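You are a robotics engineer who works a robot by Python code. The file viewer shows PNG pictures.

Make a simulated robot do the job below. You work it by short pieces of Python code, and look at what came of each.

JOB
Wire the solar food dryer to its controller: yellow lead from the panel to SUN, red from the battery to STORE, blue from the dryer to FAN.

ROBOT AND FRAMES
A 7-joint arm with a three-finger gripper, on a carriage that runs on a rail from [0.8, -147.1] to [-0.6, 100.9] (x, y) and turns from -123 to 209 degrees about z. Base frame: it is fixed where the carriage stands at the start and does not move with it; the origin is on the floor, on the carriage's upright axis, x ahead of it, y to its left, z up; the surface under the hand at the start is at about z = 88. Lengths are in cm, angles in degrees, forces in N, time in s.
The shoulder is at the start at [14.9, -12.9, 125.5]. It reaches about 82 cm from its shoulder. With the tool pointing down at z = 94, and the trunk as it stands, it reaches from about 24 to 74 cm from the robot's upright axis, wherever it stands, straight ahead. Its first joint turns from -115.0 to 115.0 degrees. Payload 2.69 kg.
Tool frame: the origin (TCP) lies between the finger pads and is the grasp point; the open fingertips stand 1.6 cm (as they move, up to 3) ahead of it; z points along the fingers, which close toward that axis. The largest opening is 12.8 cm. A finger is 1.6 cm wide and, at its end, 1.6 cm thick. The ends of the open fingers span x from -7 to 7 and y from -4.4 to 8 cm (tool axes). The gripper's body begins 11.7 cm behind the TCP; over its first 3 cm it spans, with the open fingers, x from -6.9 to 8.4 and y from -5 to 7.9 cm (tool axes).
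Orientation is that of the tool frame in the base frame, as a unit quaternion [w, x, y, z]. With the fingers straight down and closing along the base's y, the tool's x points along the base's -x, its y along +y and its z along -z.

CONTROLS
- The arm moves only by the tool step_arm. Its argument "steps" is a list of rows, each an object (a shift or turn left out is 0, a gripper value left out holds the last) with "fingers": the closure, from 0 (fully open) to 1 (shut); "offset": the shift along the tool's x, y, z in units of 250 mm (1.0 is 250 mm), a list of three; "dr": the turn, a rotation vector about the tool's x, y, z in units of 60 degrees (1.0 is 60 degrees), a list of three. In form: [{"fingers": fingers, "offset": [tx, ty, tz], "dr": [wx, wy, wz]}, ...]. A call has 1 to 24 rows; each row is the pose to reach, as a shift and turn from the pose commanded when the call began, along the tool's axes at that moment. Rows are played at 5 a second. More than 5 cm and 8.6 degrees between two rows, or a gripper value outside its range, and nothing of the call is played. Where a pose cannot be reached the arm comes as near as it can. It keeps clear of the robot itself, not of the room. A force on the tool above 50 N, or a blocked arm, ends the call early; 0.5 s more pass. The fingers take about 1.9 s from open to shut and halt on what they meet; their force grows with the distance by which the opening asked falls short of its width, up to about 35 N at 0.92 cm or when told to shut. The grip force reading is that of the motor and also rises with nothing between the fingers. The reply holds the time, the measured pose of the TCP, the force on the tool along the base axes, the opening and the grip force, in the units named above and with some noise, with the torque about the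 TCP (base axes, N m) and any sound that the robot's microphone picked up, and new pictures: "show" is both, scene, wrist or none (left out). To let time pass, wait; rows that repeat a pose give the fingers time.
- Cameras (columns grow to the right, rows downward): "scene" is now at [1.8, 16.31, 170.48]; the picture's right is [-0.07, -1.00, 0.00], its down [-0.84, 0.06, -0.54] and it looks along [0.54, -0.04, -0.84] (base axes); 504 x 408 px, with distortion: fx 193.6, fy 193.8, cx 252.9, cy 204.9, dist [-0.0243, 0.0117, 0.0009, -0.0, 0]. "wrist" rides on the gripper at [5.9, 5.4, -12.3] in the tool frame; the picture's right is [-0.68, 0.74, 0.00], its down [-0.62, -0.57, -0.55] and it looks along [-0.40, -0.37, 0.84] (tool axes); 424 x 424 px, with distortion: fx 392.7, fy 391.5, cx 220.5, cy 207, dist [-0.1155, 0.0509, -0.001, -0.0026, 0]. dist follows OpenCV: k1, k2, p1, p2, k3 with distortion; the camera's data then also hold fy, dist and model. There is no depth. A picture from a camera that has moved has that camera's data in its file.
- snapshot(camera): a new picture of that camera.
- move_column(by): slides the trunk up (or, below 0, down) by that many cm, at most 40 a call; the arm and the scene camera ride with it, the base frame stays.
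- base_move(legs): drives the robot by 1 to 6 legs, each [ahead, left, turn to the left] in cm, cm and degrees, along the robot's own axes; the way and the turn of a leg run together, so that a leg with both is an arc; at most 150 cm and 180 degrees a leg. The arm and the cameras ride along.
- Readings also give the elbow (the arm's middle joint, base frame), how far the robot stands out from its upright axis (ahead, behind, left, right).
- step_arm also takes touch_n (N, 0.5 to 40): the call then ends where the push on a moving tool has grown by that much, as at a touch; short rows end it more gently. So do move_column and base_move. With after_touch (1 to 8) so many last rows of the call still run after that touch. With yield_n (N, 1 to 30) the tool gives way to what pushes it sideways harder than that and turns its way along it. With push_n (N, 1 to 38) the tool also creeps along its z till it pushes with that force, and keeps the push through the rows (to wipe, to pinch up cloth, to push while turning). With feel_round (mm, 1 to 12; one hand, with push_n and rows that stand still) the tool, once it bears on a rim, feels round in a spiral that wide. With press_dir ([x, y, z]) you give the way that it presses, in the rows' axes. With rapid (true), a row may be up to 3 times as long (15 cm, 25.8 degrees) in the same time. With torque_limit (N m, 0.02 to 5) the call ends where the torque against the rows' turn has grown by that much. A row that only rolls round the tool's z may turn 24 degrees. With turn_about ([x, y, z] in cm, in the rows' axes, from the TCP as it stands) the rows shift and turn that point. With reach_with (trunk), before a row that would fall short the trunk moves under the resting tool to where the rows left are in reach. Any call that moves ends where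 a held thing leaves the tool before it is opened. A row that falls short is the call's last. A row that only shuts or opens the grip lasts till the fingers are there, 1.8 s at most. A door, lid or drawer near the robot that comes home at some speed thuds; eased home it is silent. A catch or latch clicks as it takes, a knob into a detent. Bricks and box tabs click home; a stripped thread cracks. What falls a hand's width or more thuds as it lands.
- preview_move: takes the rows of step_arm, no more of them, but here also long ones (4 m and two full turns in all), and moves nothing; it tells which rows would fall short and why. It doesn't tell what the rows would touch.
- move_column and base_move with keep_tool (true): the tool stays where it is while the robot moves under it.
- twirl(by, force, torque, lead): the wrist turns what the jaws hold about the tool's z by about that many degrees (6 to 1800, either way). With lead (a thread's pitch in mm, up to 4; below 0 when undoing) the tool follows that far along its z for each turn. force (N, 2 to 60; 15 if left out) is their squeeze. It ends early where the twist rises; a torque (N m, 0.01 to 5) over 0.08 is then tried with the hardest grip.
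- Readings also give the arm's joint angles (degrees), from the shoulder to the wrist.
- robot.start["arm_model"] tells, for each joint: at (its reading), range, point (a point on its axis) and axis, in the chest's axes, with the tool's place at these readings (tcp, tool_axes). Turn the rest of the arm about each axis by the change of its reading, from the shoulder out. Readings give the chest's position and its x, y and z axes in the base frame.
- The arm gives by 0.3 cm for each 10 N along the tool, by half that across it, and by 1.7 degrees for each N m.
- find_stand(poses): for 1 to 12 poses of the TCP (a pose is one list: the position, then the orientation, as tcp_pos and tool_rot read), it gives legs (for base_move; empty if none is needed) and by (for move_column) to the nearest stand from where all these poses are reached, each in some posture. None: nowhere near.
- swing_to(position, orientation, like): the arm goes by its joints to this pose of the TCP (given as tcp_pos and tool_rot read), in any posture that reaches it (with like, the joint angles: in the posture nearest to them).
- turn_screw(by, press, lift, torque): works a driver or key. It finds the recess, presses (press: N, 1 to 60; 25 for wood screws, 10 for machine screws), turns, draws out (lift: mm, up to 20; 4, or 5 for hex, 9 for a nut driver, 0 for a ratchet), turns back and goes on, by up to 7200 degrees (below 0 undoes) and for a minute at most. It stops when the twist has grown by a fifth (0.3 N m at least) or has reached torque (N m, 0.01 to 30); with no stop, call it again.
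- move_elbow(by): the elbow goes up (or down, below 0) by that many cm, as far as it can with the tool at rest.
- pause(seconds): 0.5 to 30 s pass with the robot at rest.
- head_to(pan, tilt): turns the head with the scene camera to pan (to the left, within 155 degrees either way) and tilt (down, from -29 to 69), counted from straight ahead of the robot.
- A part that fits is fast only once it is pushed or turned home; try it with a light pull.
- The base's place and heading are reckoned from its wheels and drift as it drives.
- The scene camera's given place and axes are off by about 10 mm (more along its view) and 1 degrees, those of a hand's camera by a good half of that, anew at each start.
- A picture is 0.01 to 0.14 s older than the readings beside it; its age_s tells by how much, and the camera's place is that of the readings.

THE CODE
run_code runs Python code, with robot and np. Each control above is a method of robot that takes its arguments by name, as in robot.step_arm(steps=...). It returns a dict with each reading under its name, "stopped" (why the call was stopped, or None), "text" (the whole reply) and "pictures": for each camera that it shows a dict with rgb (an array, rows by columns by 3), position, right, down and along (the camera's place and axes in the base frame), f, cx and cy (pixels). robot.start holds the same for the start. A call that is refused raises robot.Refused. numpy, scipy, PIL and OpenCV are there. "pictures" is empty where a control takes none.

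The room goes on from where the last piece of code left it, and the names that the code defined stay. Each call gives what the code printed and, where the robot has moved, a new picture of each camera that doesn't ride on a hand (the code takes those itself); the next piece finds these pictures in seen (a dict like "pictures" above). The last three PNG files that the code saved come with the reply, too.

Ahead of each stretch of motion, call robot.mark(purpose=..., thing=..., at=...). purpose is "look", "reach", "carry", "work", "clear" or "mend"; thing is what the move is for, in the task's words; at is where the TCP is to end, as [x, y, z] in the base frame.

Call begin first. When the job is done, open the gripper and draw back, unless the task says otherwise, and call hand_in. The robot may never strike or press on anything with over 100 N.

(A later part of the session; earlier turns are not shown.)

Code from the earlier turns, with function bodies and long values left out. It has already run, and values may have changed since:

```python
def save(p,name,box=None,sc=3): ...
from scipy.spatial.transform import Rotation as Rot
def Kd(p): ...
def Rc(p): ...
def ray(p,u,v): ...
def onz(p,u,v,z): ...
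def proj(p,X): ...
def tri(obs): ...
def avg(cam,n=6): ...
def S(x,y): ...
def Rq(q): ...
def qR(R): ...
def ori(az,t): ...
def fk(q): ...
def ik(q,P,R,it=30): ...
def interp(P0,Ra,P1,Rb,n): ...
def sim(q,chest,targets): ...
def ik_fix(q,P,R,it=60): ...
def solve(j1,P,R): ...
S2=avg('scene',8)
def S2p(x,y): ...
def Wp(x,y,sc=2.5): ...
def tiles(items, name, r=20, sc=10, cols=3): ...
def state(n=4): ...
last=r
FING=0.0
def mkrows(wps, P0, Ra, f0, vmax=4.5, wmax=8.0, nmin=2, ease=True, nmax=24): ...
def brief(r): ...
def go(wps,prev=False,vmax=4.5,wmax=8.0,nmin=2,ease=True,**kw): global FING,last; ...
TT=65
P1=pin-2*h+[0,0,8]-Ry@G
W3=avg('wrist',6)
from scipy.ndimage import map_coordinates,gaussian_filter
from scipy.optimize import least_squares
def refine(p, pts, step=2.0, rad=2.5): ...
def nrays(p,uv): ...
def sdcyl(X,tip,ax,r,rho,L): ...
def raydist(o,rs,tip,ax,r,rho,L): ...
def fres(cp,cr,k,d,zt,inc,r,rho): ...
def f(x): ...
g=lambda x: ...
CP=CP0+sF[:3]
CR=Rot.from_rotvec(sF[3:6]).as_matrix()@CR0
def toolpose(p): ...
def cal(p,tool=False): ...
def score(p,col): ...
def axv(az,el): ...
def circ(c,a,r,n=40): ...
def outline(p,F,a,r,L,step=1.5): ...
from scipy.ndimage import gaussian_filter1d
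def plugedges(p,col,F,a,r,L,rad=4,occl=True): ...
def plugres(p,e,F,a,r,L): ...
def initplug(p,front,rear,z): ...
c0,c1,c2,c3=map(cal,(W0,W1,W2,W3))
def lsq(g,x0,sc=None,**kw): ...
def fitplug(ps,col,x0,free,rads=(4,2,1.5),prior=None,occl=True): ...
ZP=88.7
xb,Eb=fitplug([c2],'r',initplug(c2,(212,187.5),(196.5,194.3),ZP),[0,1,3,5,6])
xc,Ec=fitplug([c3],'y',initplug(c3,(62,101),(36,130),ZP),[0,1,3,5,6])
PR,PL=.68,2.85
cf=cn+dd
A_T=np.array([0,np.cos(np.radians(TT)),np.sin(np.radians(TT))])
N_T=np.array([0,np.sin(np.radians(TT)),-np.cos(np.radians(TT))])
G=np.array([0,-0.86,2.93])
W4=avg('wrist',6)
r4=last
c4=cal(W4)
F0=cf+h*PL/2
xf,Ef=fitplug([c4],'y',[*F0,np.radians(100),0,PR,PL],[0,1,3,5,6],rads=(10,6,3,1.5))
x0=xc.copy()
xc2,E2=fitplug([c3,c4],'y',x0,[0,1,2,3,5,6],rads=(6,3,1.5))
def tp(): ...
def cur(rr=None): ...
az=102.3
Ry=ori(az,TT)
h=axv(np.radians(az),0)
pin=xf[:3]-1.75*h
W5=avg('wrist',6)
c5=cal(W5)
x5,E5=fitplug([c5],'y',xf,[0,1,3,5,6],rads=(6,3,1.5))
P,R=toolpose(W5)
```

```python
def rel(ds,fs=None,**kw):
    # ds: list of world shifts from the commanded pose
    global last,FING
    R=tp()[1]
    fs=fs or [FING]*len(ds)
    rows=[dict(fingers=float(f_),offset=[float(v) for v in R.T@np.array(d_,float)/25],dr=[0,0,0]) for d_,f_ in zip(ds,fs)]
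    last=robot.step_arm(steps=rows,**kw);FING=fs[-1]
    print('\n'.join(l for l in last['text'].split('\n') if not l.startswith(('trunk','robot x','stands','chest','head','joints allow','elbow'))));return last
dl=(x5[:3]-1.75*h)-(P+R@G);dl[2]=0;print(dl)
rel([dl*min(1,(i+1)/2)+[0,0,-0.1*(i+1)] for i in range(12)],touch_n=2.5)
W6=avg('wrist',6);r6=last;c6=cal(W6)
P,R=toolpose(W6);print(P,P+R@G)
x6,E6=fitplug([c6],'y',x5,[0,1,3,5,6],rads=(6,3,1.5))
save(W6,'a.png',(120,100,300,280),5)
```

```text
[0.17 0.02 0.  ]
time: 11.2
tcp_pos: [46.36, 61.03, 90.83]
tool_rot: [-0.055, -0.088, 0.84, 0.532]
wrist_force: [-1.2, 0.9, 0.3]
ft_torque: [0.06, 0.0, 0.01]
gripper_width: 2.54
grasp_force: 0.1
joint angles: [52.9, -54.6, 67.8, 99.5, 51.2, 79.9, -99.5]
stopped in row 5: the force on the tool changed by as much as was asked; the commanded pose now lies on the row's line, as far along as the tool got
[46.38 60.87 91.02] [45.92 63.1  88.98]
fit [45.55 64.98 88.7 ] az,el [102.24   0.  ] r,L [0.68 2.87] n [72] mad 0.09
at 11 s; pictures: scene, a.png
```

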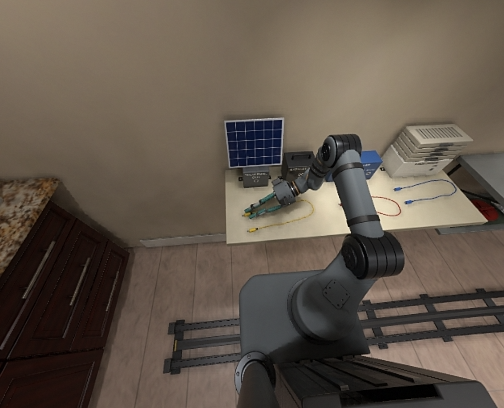

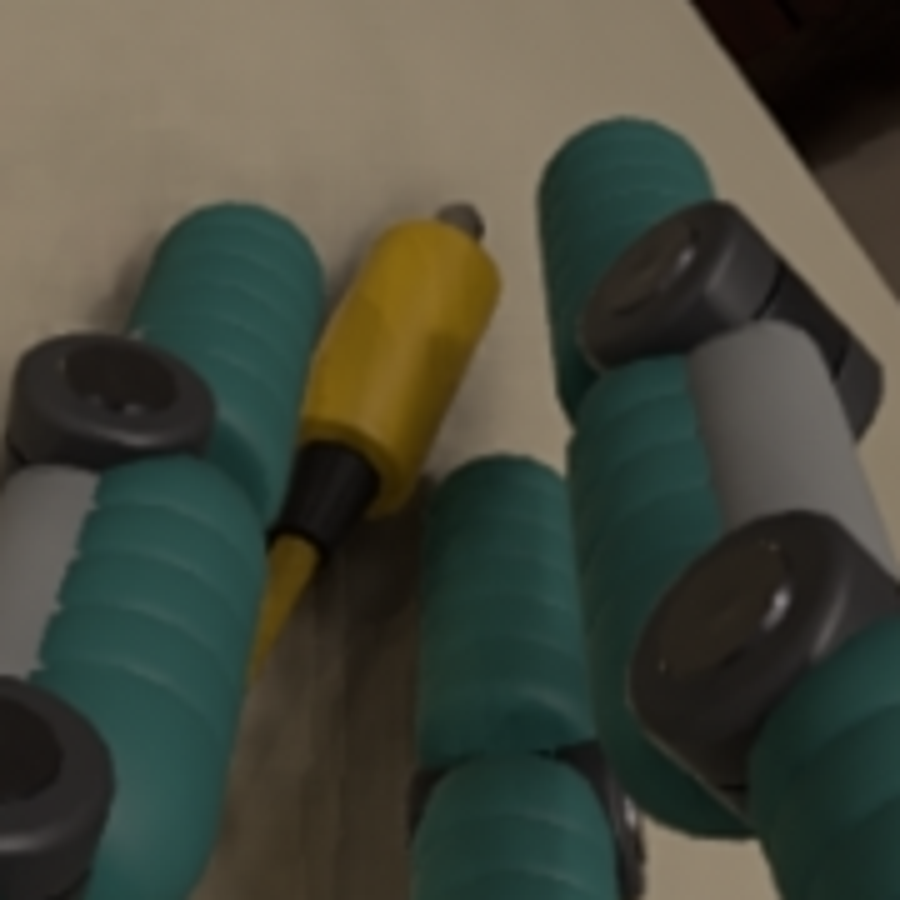

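```python
rel([[0,0,-.14]]*6,[.8,.85,.9,.95,1,1])
W7=avg('wrist',6);r7=last;c7=cal(W7)
P,R=toolpose(W7);print(P,P+R@G)
x7,E7=fitplug([c7],'y',x6,[0,1,3,5,6],rads=(6,3,1.5))
save(W7,'a.png',(120,100,300,280),5)
```

```text
time: 27.0
tcp_pos: [46.38, 60.94, 90.74]
tool_rot: [-0.055, -0.088, 0.84, 0.532]
wrist_force: [-0.5, -0.1, 0.7]
mean force: [0.02, 0.08, -0.05]
ft_torque: [0.02, -0.02, 0.03]
gripper_width: 1.64
grasp_force: 35.0
joint angles: [52.7, -54.4, 68.1, 99.2, 51.0, 80.0, -99.4]
[46.44 60.95 90.82] [45.98 63.19 88.79]
fit [45.59 65.1  88.7 ] az,el [102.08   0.  ] r,L [0.68 2.92] n [40] mad 0.11
at 30 s; pictures: scene, a.png
```

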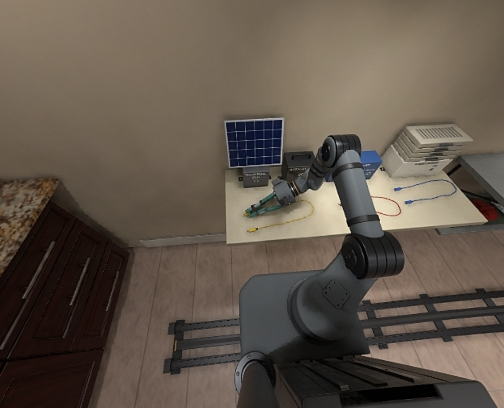

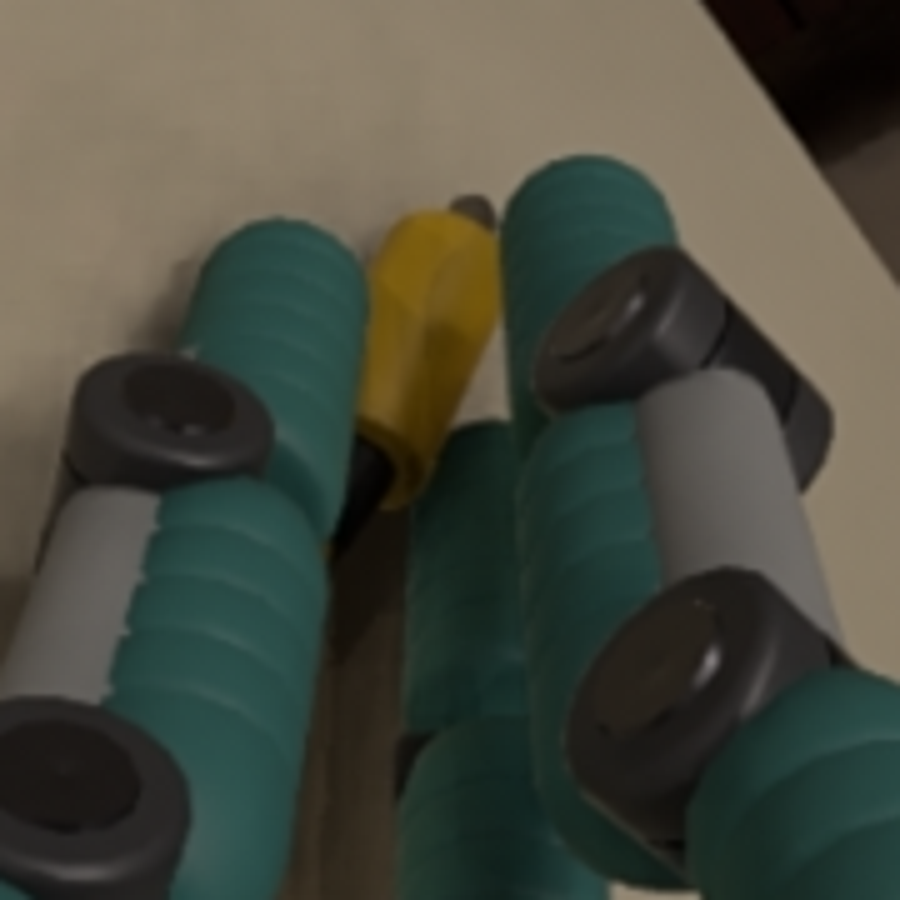

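```python
ZT=88.03
def onx(p,u,v,x):
    r=ray(p,u,v);o=np.array(p['position']);return o+r*(x-o[0])/r[0]
for n,uv in dict(cL=(658,488),cR=(412,673),bR=(757,410),dL=(312,752)).items(): print(n,onz(c2,*Wp(*uv),ZT))
for n,uv in dict(FAN=(620,560),SUN=(554,608),LAMP=(492,655),STORE=(434,698),BAT=(872,369),DRY=(157,901)).items(): print(n,onx(c2,*Wp(*uv),61.9),onx(c2,*Wp(*uv),61.5))
print('panel',onx(c3,314,412,61.7),onz(c3,*Wp(712,853),ZT),onz(c4,*Wp(775,935),ZT))
sock=onx(c2,221.3,243,61.8)
Ri=ori(0,TT);TIP=G+A_T*2.75
Pn,Rn=cur()
wp=[(Pn+[0,-0.5,5],Rn,1),(np.array([46,36,100.]),ori(50,TT),1),(sock+[-4.5,0,0.5]-Ri@TIP,Ri,1)]
print(wp[-1][0]);go(wp,prev=True)
```

```text
cL [61.73 22.41 88.03]
cR [61.66 -0.18 88.03]
bR [61.59 30.25 88.03]
dL [ 61.91 -11.79  88.03]
FAN [61.9  18.76 92.05] [61.5  19.04 92.72]
SUN [61.9  13.31 91.99] [61.5  13.67 92.66]
LAMP [61.9   7.84 92.14] [61.5   8.28 92.81]
STORE [61.9   2.38 92.21] [61.5   2.89 92.88]
BAT [61.9  37.06 91.72] [61.5  37.09 92.4 ]
DRY [ 61.9  -30.57  92.54] [ 61.5 -29.6  93.2]
panel [61.7  58.5  92.54] [61.48 64.12 88.03] [61.31 58.47 88.03]
[52.26 13.4  94.7 ]
21 every row is in reach
at 34 s; pictures: scene
```

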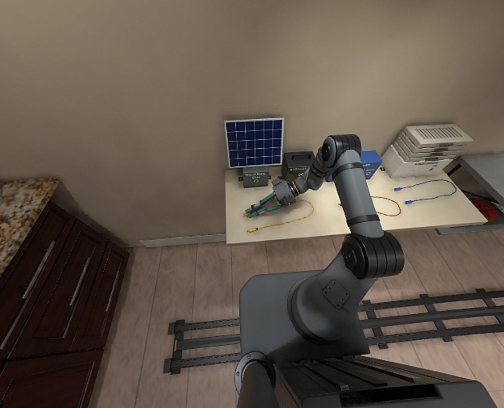

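```python
sock=onx(c2,221.3,243,61.65)
wp[-1]=(sock+[-4.5,0,0.5]-Ri@TIP,Ri,1)
robot.mark(purpose='carry',thing='yellow lead to SUN',at=[float(v) for v in sock-Ri@TIP])
go(wp)
W8=avg('wrist',6);r8=last;c8=cal(W8);S8=avg('scene',4)
save(W8,'a.png',None,2.5)
save(S8,'b.png',(220,140,440,260),6)
```

```text
time: 39.4
tcp_pos: [52.36, 13.39, 95.05]
tool_rot: [0.382, 0.594, 0.597, 0.379]
wrist_force: [-0.1, 0.6, -0.3]
ft_torque: [-0.02, 0.01, -0.02]
gripper_width: 1.64
grasp_force: 34.8
joint angles: [85.0, -41.8, 56.9, 127.6, 114.5, 80.9, -116.8]
elbow: [25.85, 14.67, 130.08]
joints allow a turn about the tool's z of: [290.0, -70.0]
trunk travel left (down, up): [-79.0, 20.0]
robot x, y, heading: [-0.5, 48.23, -0.7]
stands out: [56.5, 21.9, 73.9, 216.4]
chest position: [-0.48, 48.22, 117.59]
chest axes: [[1.0, -0.0094, 0.0002], [0.0094, 1.0, -0.0001], [-0.0002, 0.0001, 1.0]]
head pan, tilt: [-4.2, 57.0]
at 45 s; pictures: scene, a.png, b.png
```

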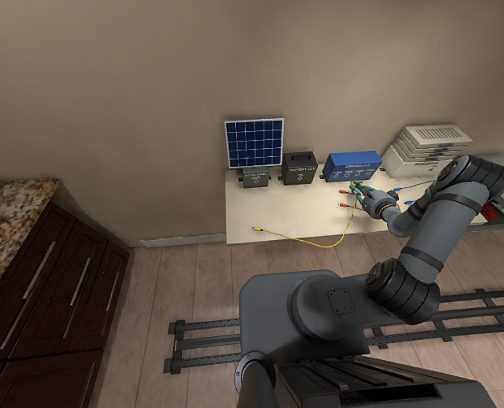

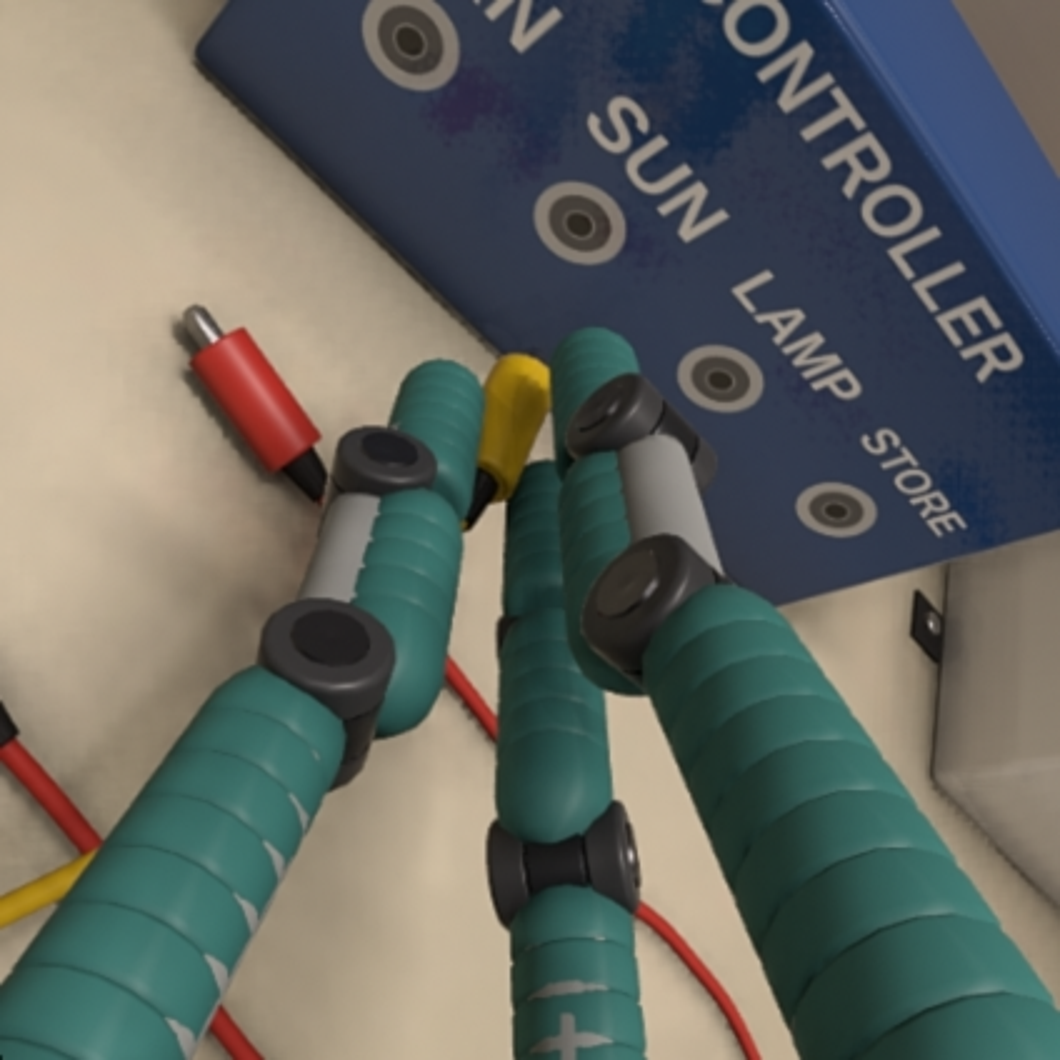

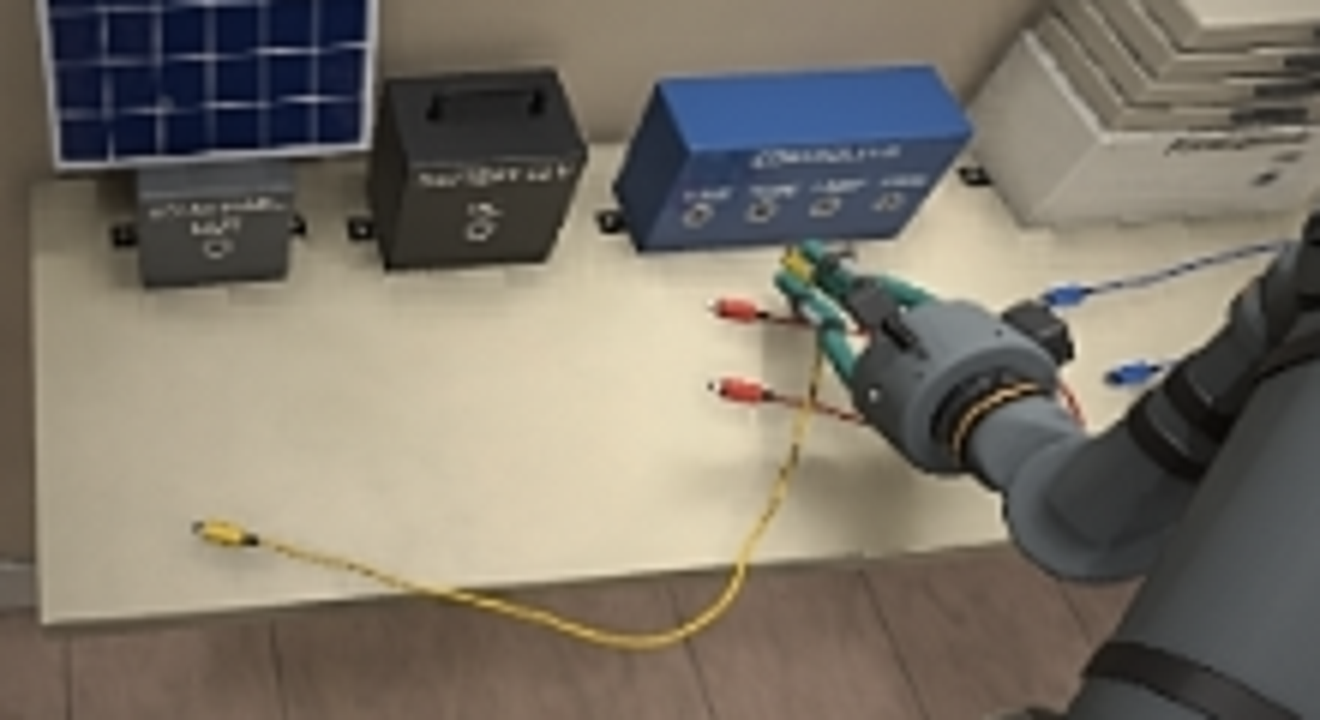

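```python
def ringedges(p,C,Rr,sign=1,rad=3,n=60):
    g=p['rgb'].astype(float);im=g[...,0]*.6+g[...,1]*.4
    t=np.linspace(0,2*np.pi,n,endpoint=False);X=np.array(C)+Rr*np.c_[0*t,np.cos(t),np.sin(t)]
    uv=proj(p,X);tg=np.roll(uv,-1,0)-np.roll(uv,1,0);nn=np.c_[tg[:,1],-tg[:,0]];nn/=np.linalg.norm(nn,axis=1)[:,None]
    nn*=np.sign(np.sum(nn*(uv-uv.mean(0)),1))[:,None];k=np.arange(-rad-2,rad+2.01,.1);out=[]
    for c,ni in zip(uv,nn):
        co=[c[1]+ni[1]*k,c[0]+ni[0]*k]
        if min(co[0].min(),co[1].min())<0 or max(co[0].max(),co[1].max())>423: continue
        rg=map_coordinates(g[...,0],co,order=1);gg=map_coordinates(g[...,1],co,order=1)
        if np.any(gg>rg*1.45+8): continue
        gr=-sign*gaussian_filter1d(map_coordinates(im,co,order=3 if False else 1),6,order=1);gr[:20]=0;gr[-20:]=0;j=np.argmax(gr)
        if gr[j]>0.5 and 20<j<len(k)-21: out.append(c+ni*k[j])
    return np.array(out).reshape(-1,2)
def onplane(p,uv,x):
    rs=nrays(p,uv)@Rc(p).T;o=np.array(p['position']);return o+rs*((x-o[0])/rs[:,0])[:,None]
def fitring(p,uv,x,Rr=1.0,sign=1,rads=(5,3,1.5)):
    C=onx(p,*uv,x)
    for rad in rads:
        e=ringedges(p,C,Rr,sign,rad);X=onplane(p,e,x)
        s=least_squares(lambda v:np.hypot(X[:,1]-v[0],X[:,2]-v[1])-v[2],[C[1],C[2],Rr],loss='cauchy',f_scale=.02)
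        C=np.array([x,s.x[0],s.x[1]]);Rr=s.x[2]
    return C,Rr,e,np.median(np.abs(s.fun))
U8=dict(FAN=Wp(410,41),SUN=Wp(579,223),LAMP=Wp(720,379),STORE=Wp(836,510))
RG8={};its=[]
for n,uv in U8.items():
    C,Rr,e,m=fitring(c8,uv,61.6);C2,R2,e2,m2=fitring(c8,proj(c8,C)[0],61.6,.68,-1,(2,1.5))
    RG8[n]=proj(c8,C)[0];print(n,C,round(Rr,3),len(e),round(m,3),C2,round(R2,3),RG8[n])
    its.append((c8,uv,list(e)+list(e2)+[RG8[n]]))
tiles(its[1:3]+[(c8,Wp(515,400)),(c8,Wp(215,345))],'a.png',r=25,sc=11,cols=2)
U2=dict(FAN=(620,560),SUN=(554,608),LAMP=(492,655),STORE=(434,698),BAT=(872,369))
RG2={};RG1={}
for n,uv in U2.items():
    C,Rr,e,m=fitring(c2,Wp(*uv),61.6,rads=(2,1.5,1));RG2[n]=proj(c2,C)[0];print(n,C,round(Rr,3),len(e),round(m,3))
    if n in RG8: print('   tri',tri([(c2,*RG2[n]),(c8,*RG8[n])]))
```

```text
FAN [61.6  19.14 92.63] 1.126 44 0.005 [61.6  19.15 92.64] 0.756 [163.66  15.94]
SUN [61.6  13.68 92.64] 1.122 60 0.006 [61.6  13.69 92.65] 0.761 [231.36  89.25]
LAMP [61.6   8.24 92.64] 1.117 60 0.007 [61.6   8.24 92.65] 0.759 [287.54 151.41]
STORE [61.6   2.8  92.65] 1.119 60 0.008 [61.6   2.8  92.66] 0.749 [333.87 203.71]
FAN [61.6  19.   92.45] 1.186 60 0.031
   tri (array([61.41, 19.14, 92.77]), [array([ 0., -0.]), array([0.1, 0. ])])
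SUN [61.6  13.62 92.52] 1.177 60 0.051
   tri (array([61.48, 13.72, 92.71]), [array([-0.,  0.]), array([-0.1, -0. ])])
LAMP [61.6   8.17 92.62] 1.141 60 0.034
   tri (array([61.56,  8.24, 92.68]), [array([ 0.1, -0.1]), array([0.3, 0.2])])
STORE [61.6   2.89 92.59] 1.268 48 0.024
   tri (array([61.52,  2.93, 92.71]), [array([-0.3,  0.1]), array([-0.5, -0.5])])
BAT [61.6  37.07 92.27] 1.141 60 0.031
at 45 s; pictures: a.png
```

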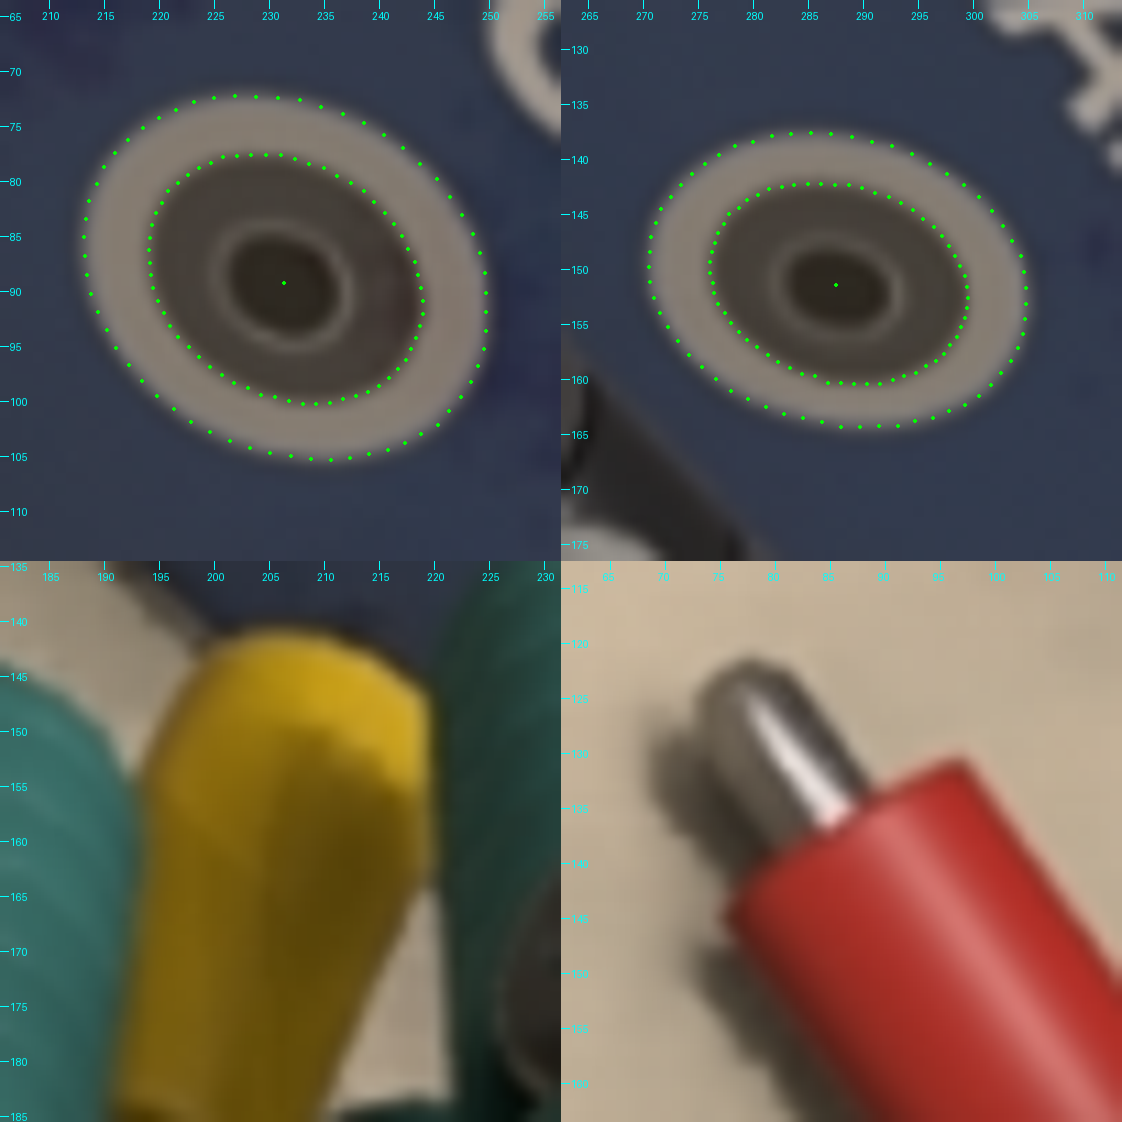

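```python
# plug size from the red plug seen side-on
xr,Er=fitplug([c8],'r',initplug(c8,(87,137),(119,181),ZP),[0,1,3,5,6],rads=(4,2,1.5))
a_=axv(xr[3],0);tipw=onz(c8,76.5,121.8,ZP);print('pin len',(tipw-xr[:3])@a_, 'rear',(onz(c8,128.5,196,ZP)-xr[:3])@a_)
xr2,_=fitplug([c2,c8],'r',xr,[0,1,2,3,5,6],rads=(3,1.5))
# frame H: x along the plug as gripped, z up, origin at G
RH=np.array([A_T,np.cross(N_T,A_T),N_T]).T
def calH(p):
    q=dict(p);M=RH.T@CR;q['position']=RH.T@(CP-G);q['right'],q['down'],q['along']=M.T;return q
PR,PL=.68,2.87
pr=lambda y:np.array([y[1]/0.02])
for W in (W7,W8):
    xh,Eh=fitplug([calH(W)],'y',[1.9,0,-.1,0,0,PR,PL],[0,1,2,3,4],rads=(4,2,1.5),prior=pr)
def enh(p,gam=.5):
    q=dict(p);q['rgb']=(255*np.clip(p['rgb']/160.,0,1)**gam).astype(np.uint8);return q
hh=calH(W8);ah=axv(xh[3],xh[4])
tiles([(enh(W7),(203,168)),(enh(W8),(203,168),list(Eh[0])+list(proj(hh,circ(xh[:3]+ah*.9,ah,.27,16))))],'a.png',r=36,sc=10,cols=2)
```

```text
fit [55.03 17.9  88.7 ] az,el [72.5  0. ] r,L [0.66 2.78] n [102] mad 0.08
pin len 0.9083736721374517 rear -3.687480022792315
fit [55.14 17.89 88.55] az,el [72.53  0.  ] r,L [0.66 2.81] n [36, 102] mad 0.10
fit [ 1.92  0.   -0.03] az,el [0.7  1.89] r,L [0.68 2.87] n [39] mad 0.11
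fit [ 1.97  0.   -0.1 ] az,el [ 0.28 -1.49] r,L [0.68 2.87] n [41] mad 0.10
at 45 s; pictures: a.png
```

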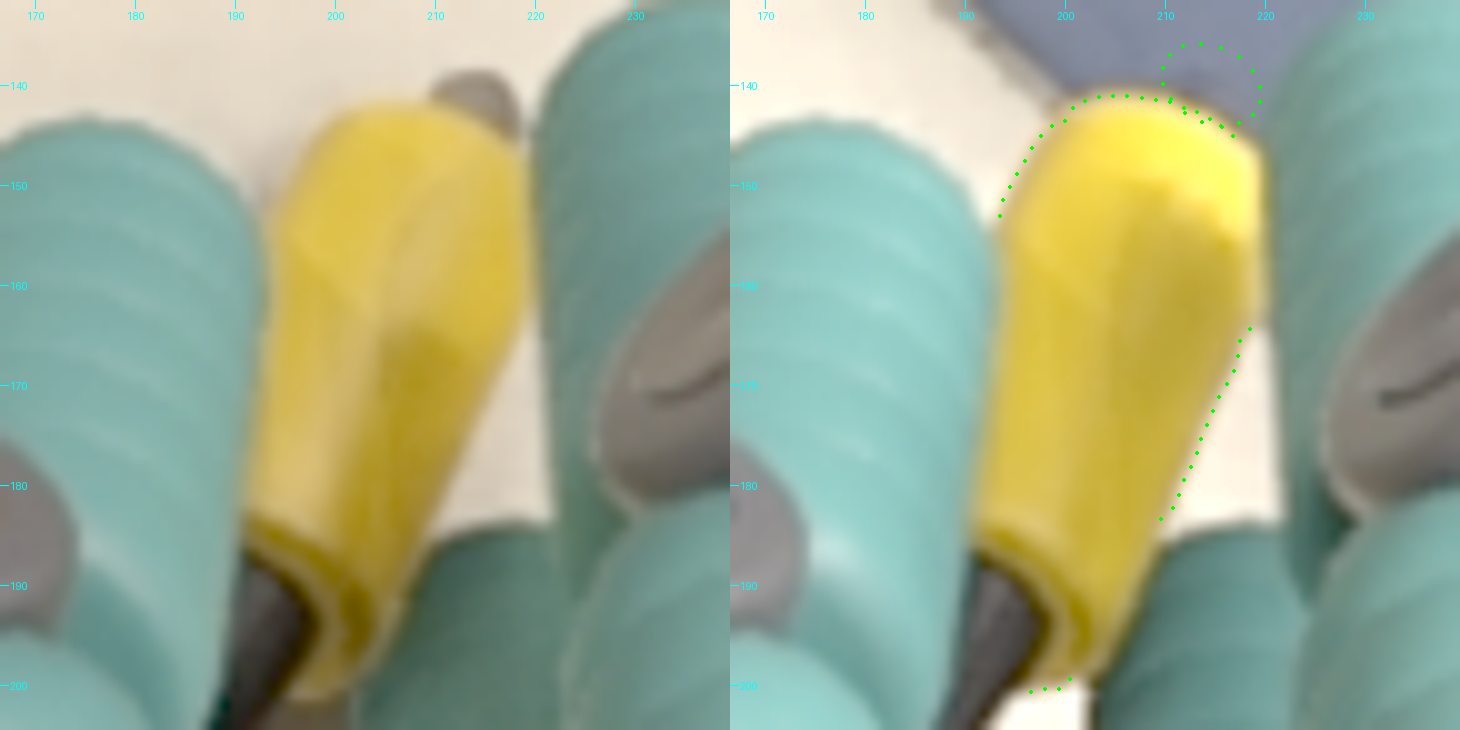

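```python
TIP=G+RH@np.array([2.83,0,-0.06])
P,R=toolpose(W8);tip=P+R@TIP;print(tip,R@RH)
print([onz(c8,*Wp(*u),ZT) for u in [(197,62),(350,213),(490,348)]])
sk=onx(c8,*RG8['SUN'],61.5);dl=sk-[0.8,0,0]-tip;print(sk,dl)
def ramp(dl,n,lead=1.5):
    out=[]
    for i in range(1,n+1):
        s=i/n;s=0.5*s+0.5*(3*s*s-2*s**3);k=min(1,s*lead);out.append([dl[0]*s,dl[1]*k,dl[2]*k])
    return out
rel(ramp(dl,4))
W9=avg('wrist',6);c9=cal(W9);P,R=toolpose(W9);tip=P+R@TIP;print(tip)
its=[]
for n in ('FAN','SUN','LAMP','STORE'):
    u=proj(c9,onx(c8,*RG8[n],61.5))[0]
    try:
        C,Rr,e,m=fitring(c9,u,61.5,1.11);print(n,C,round(Rr,3),len(e),round(m,3),C-tip)
    except Exception as ex: print(n,ex)
save(W9,'a.png',None,2.5)
```

```text
[57.32 13.19 92.72] [[ 1. -0. -0.]
 [ 0.  1.  0.]
 [ 0. -0.  1.]]
[array([61.36, 22.24, 88.03]), array([61.28, 17.36, 88.03]), array([61.31, 12.35, 88.03])]
[61.5  13.71 92.71] [ 3.38  0.52 -0.02]
time: 48.6
tcp_pos: [55.58, 13.96, 95.02]
tool_rot: [0.381, 0.594, 0.598, 0.38]
wrist_force: [0.1, -0.2, -0.3]
ft_torque: [0.0, 0.01, 0.02]
gripper_width: 1.64
grasp_force: 34.7
joint angles: [80.2, -40.5, 56.9, 124.5, 118.0, 78.1, -113.4]
[60.74 13.82 92.94]
FAN [61.5  19.14 92.76] 1.12 60 0.005 [ 0.76  5.32 -0.18]
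SUN [61.5  13.69 92.78] 1.129 31 0.002 [ 0.76 -0.13 -0.16]
LAMP [61.5   8.31 92.81] 1.121 27 0.001 [ 0.76 -5.51 -0.13]
STORE [61.5   2.9  92.84] 1.107 48 0.008 [  0.76 -10.92  -0.1 ]
at 52 s; pictures: scene, a.png
```

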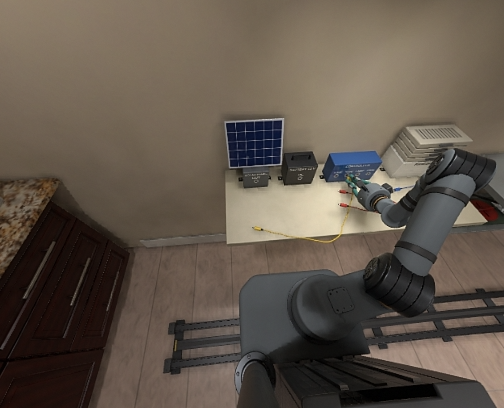

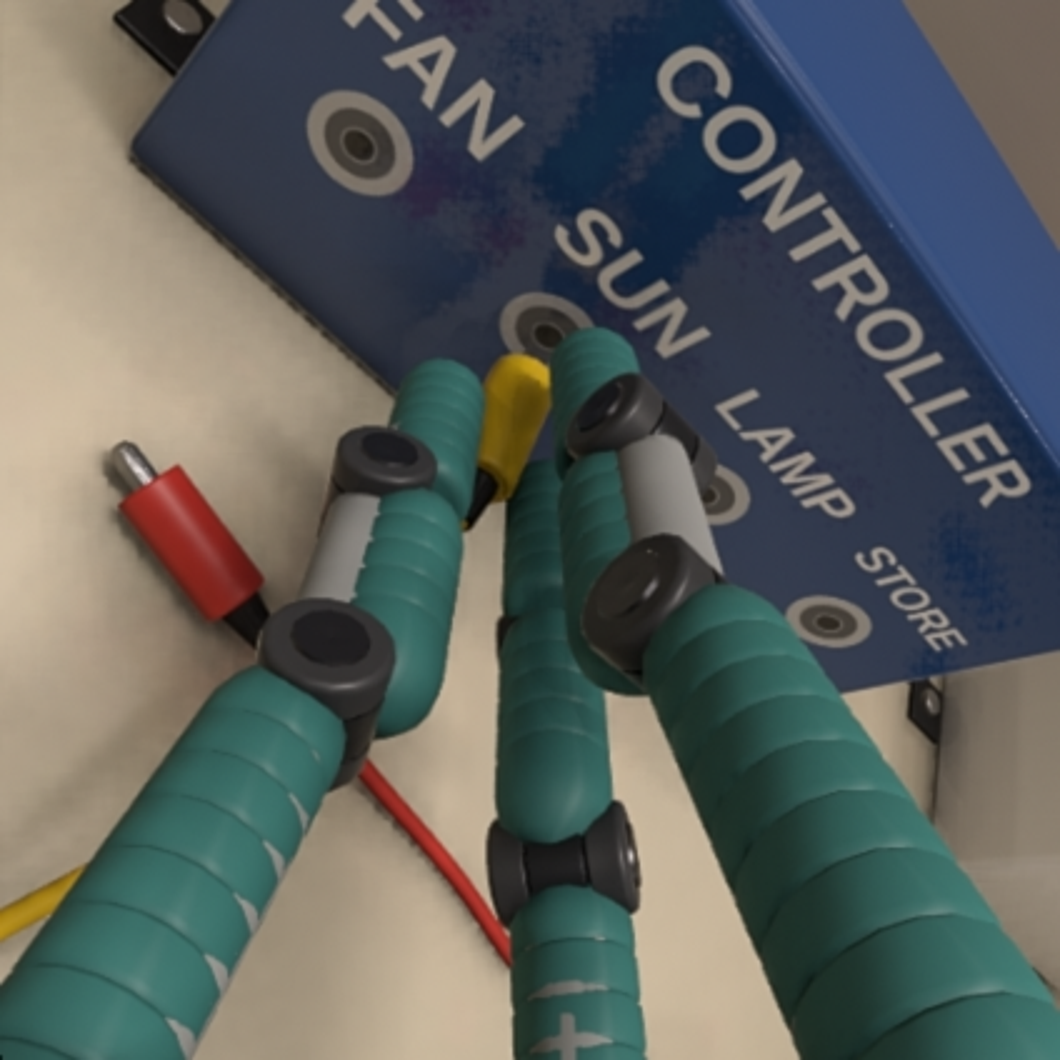

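```python
robot.mark(purpose='work',thing='yellow lead into SUN',at=[57.3,13.8,94.9])
ds=[[0.2,-0.06,-0.1],[0.4,-0.09,-0.14]]+[[0.4+0.13*(i+1),-0.09,-0.14] for i in range(13)]
rel(ds,touch_n=12)
W10=avg('wrist',6);c10=cal(W10)
def ctrl_rel(W,guess,names=('FAN','STORE'),tipv=None):
    c=cal(W);P,R=toolpose(W);tip=P+R@(TIP if tipv is None else tipv);idx=dict(FAN=0,SUN=1,LAMP=2,STORE=3);Cs=[]
    for n in names:
        C,Rr,e,m=fitring(c,proj(c,guess+[0,-5.41*idx[n],0])[0],guess[0],1.11);Cs.append(C)
    k=5.41*(idx[names[1]]-idx[names[0]])/np.linalg.norm(Cs[0]-Cs[1]);o=c['position']
    A,B=[o+(C-o)*k for C in Cs];st=(B-A)/(idx[names[1]]-idx[names[0]])
    return {n:A+st*(i-idx[names[0]])-tip for n,i in idx.items()}
FAN0=np.array([61.5,19.14,92.75])
print(ctrl_rel(W9,FAN0)['SUN'],ctrl_rel(W10,FAN0)['SUN'])
xh,Eh=fitplug([calH(W10)],'y',[1.9,0,-.1,0,0,PR,PL],[0,1,2,3,4],rads=(4,2,1.5),prior=pr)
save(W10,'a.png',(120,80,300,260),5)
```

```text
time: 56.6
tcp_pos: [56.91, 13.95, 94.85]
tool_rot: [0.379, 0.596, 0.599, 0.378]
wrist_force: [-2.9, 0.5, 2.0]
ft_torque: [0.02, -0.04, 0.01]
gripper_width: 1.64
grasp_force: 35.0
joint angles: [78.2, -39.3, 57.1, 122.6, 119.1, 76.1, -111.5]
stopped in row 15: the force on the tool changed by as much as was asked; the commanded pose now lies on the row's line, as far along as the tool got
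[ 0.75 -0.08 -0.14] [-0.47 -0.02  0.05]
fit [1.92 0.   0.07] az,el [0.4  2.55] r,L [0.68 2.87] n [26] mad 0.10
at 60 s; pictures: scene, a.png
```

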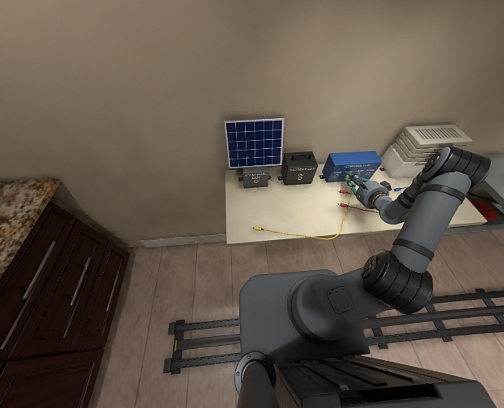

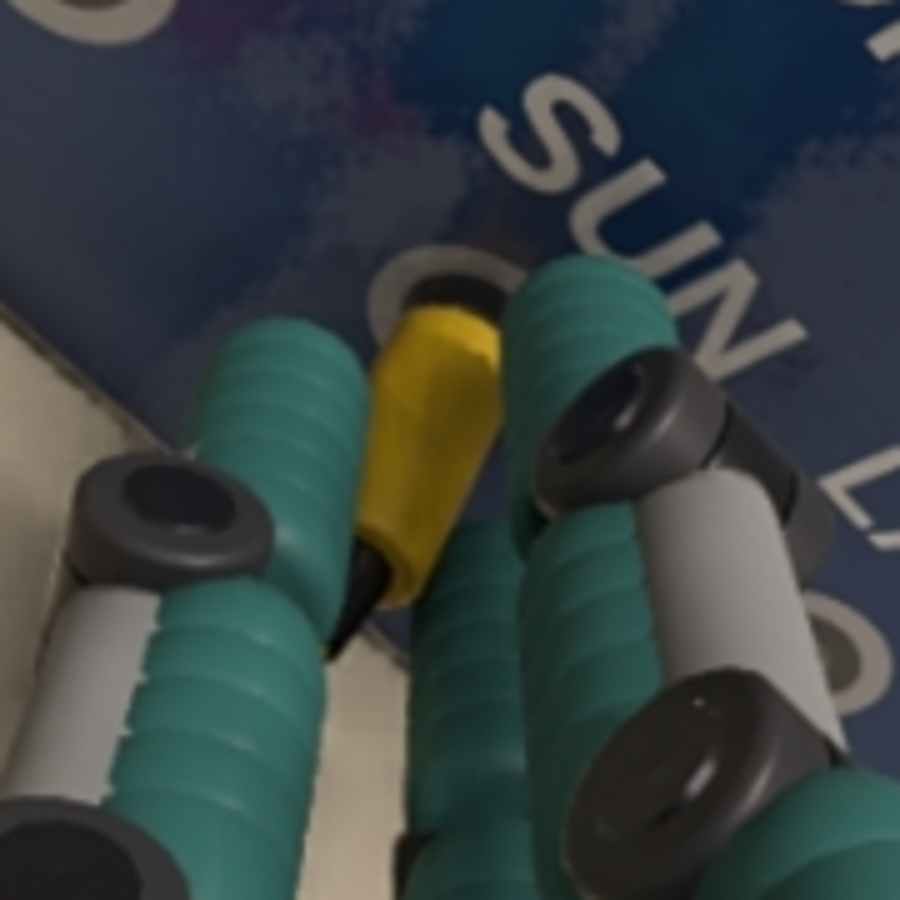

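```python
rel([[0,0,0]]*8,push_n=22,press_dir=[float(v) for v in A_T])
W11=avg('wrist',6)
print(ctrl_rel(W11,FAN0)['SUN'])
xh,Eh=fitplug([calH(W11)],'y',[1.9,0,-.1,0,0,PR,PL],[0,1,2,3,4],rads=(4,2,1.5),prior=pr)
save(W11,'a.png',(120,80,300,260),5)
```

```text
time: 64.2
tcp_pos: [57.3, 13.9, 95.0]
tool_rot: [0.376, 0.599, 0.599, 0.375]
wrist_force: [-20.5, 0.8, 2.2]
mean force: [-16.01, 0.87, 2.1]
ft_torque: [0.04, 0.39, 0.08]
gripper_width: 1.64
grasp_force: 35.2
joint angles: [77.0, -38.4, 56.9, 121.8, 119.7, 74.3, -109.9]
heard: snap
[-0.83 -0.03  0.03]
fit [ 1.88 -0.    0.09] az,el [-0.28  1.68] r,L [0.68 2.87] n [35] mad 0.09
at 68 s; pictures: scene, a.png
```

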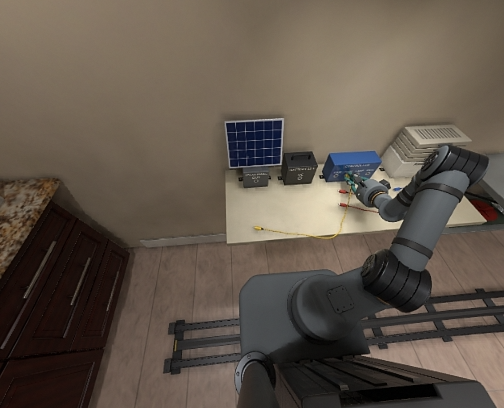

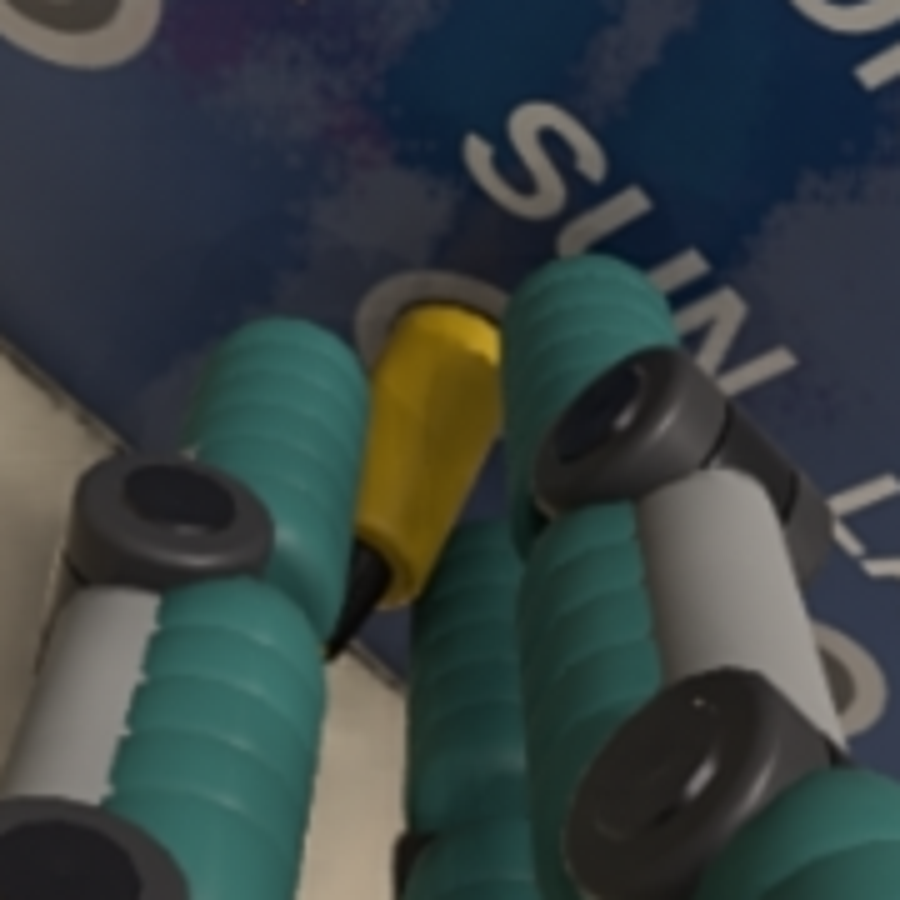

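```python
rel([[-.25,0,0],[-.5,0,0],[-.62,0,0]]+[[-.7,0,0]]*4)
W12=avg('wrist',4)
print(ctrl_rel(W12,FAN0)['SUN'])
```

```text
time: 71.6
tcp_pos: [57.29, 13.91, 94.98]
tool_rot: [0.38, 0.595, 0.599, 0.377]
wrist_force: [-9.3, -0.6, 1.7]
mean force: [-9.23, 0.18, 1.04]
ft_torque: [-0.03, 0.2, 0.01]
gripper_width: 1.64
grasp_force: 34.7
joint angles: [77.4, -38.8, 57.2, 122.2, 119.5, 75.6, -111.0]
[-0.87 -0.02  0.05]
at 74 s; pictures: scene
```

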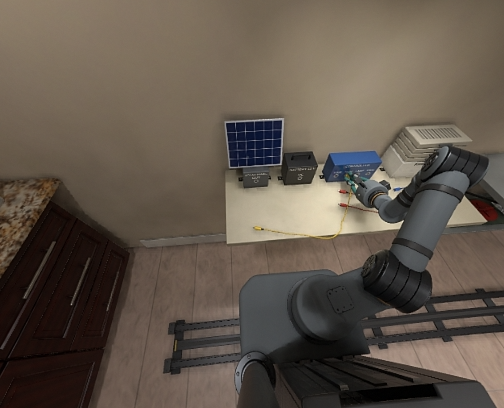

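```python
rel([[-.25,0,0],[-.45,0,0]]+[[-.6,0,0]]*4)
W12=avg('wrist',4)
print(ctrl_rel(W12,FAN0)['SUN'])
```

```text
time: 77.7
tcp_pos: [57.27, 13.91, 94.96]
tool_rot: [0.382, 0.594, 0.598, 0.379]
wrist_force: [0.5, 0.0, -0.5]
mean force: [-0.34, -0.38, -0.38]
ft_torque: [-0.03, 0.08, -0.03]
gripper_width: 1.64
grasp_force: 35.1
joint angles: [77.8, -39.0, 57.5, 122.3, 119.1, 76.6, -111.7]
[-0.85 -0.03  0.02]
at 80 s; pictures: scene
```

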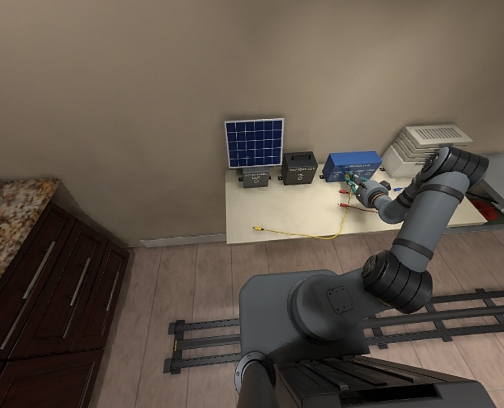

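```python
rel([[-.12,0,0]]+[[-.22,0,0]]*4)
W12=avg('wrist',4)
print(ctrl_rel(W12,FAN0)['SUN'])
S12=avg('scene',6)
save(S12,'b.png',(220,140,440,260),6)
```

```text
time: 83.6
tcp_pos: [57.26, 13.92, 94.95]
tool_rot: [0.383, 0.594, 0.597, 0.38]
wrist_force: [3.4, 0.3, -0.1]
mean force: [3.95, -0.59, 0.5]
ft_torque: [-0.01, -0.08, -0.03]
gripper_width: 1.64
grasp_force: 35.0
joint angles: [78.0, -39.2, 57.7, 122.3, 119.0, 77.2, -112.2]
[-0.84 -0.03  0.  ]
at 89 s; pictures: scene, b.png
```

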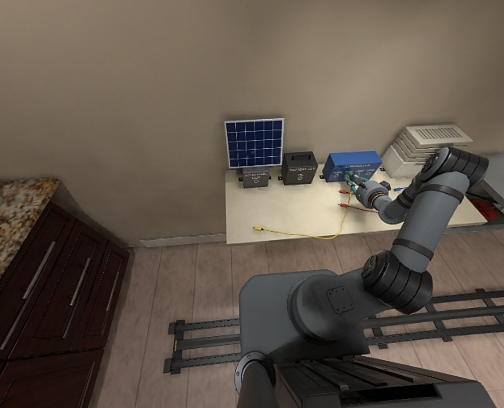

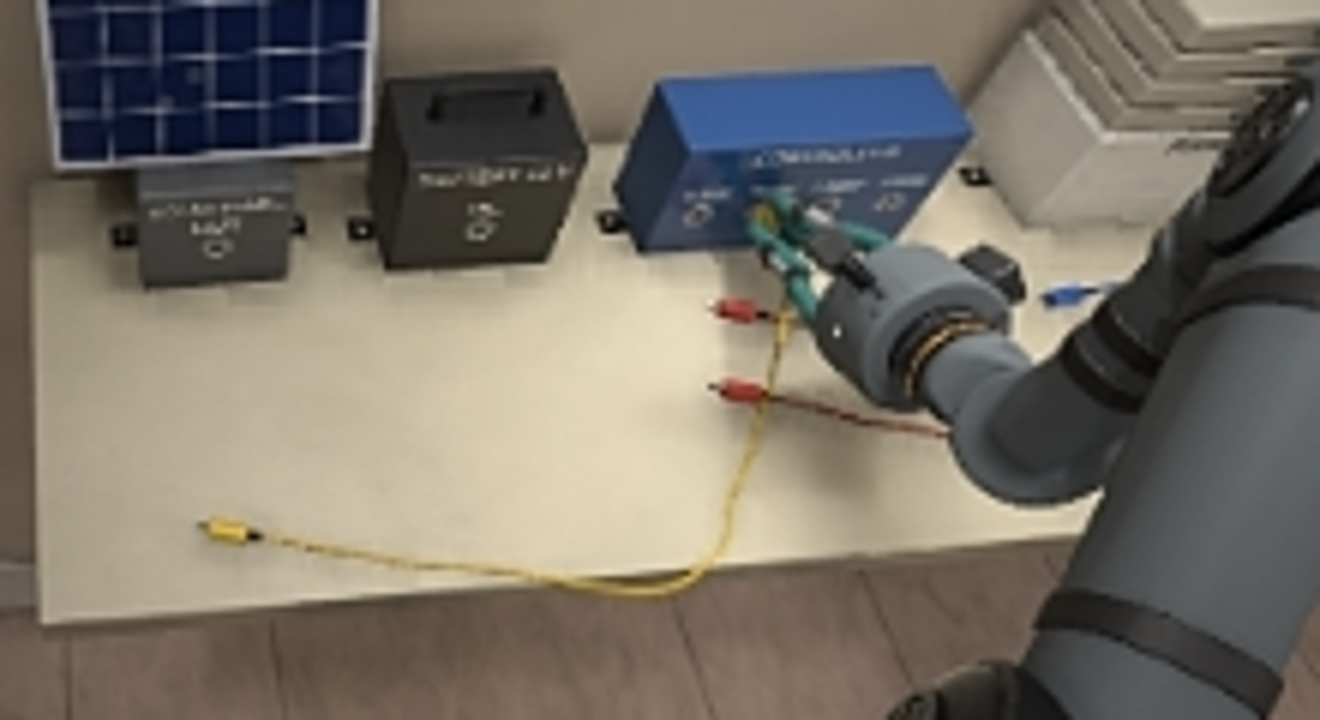

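```python
def Sx(x,y,box=(220,140),sc=6): return box[0]+(x+.5)/sc-.5,box[1]+(y+.5)/sc-.5
off=np.array([37.72,63.35,ZP])-axv(np.radians(102),0)*1.4-onz(S2,*S2p(371,452),86.9);print(off)
cn=onz(S12,*Sx(228,530),86.9)+off
A=onz(S12,*Sx(255,536),86.9);B=onz(S12,*Sx(203,525),86.9);C=onz(S12,*Sx(300,545),86.9)
print(cn,np.degrees(np.arctan2(*(B-A)[1::-1])),np.degrees(np.arctan2(*(B-C)[1::-1])))
az=76;Ry=ori(az,TT);h=axv(np.radians(az),0)
pin=cn+(1.4-1.85)*h
hov=pin-4*h+[0,0,2.3]-Ry@G
Pn,Rn=cur()
wp=[(Pn+[0.1,0,0],Rn,0.8),(Pn+[-2.5,0,2.5],Rn,.8),(hov+[0,-40,6],Ry,.8)]
print(wp[-1][0]);go(wp,prev=True)
q=sim(last['joint angles'],np.array(last['chest position']),[(w[0],w[1]) for w in wp[1:]])
q=sim(q,np.array(last['chest position'])+[0,40,0],[(hov,Ry),(pin-Ry@G,Ry),((50,58.4,96),Ri),((57.3,58.4,95),Ri)])
```

```text
[1.21 0.05 1.8 ]
[38.84 59.58 88.7 ] 72.09315829502282 72.41169325867821
[37.21 13.04 99.02]
18 every row is in reach
[54.72 13.85 97.46] [  81.  -40.   52.  128.  117.   77. -112.] err 0.00 elbow [ 27.  16. 132.] wr [ 29.  14. 109.]
[37.21 13.04 99.02] [  83.  -21.   76.   48.  -14.  140. -108.] err 0.00 elbow [ 21.   7. 121.] wr [ 31. -12. 111.]
[37.21 53.04 93.02] [  80.  -17.   86.   41.  -13.  137. -108.] err 0.00 elbow [ 22.  47. 116.] wr [ 31.  28. 105.]
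[38.18 56.92 90.72] [  84.  -26.   83.   55.    0.  119. -101.] err 0.01 elbow [ 22.  48. 117.] wr [ 32.  32. 103.]
(50, 58.4, 96) [  96.  -61.   54.  136.  122.   87. -121.] err 0.00 elbow [ 25.  58. 131.] wr [ 25.  58. 108.]
(57.3, 58.4, 95) [  86.  -56.   57.  125.  129.   79. -113.] err 0.00 elbow [ 30.  60. 130.] wr [ 32.  58. 107.]
at 93 s; pictures: scene
```

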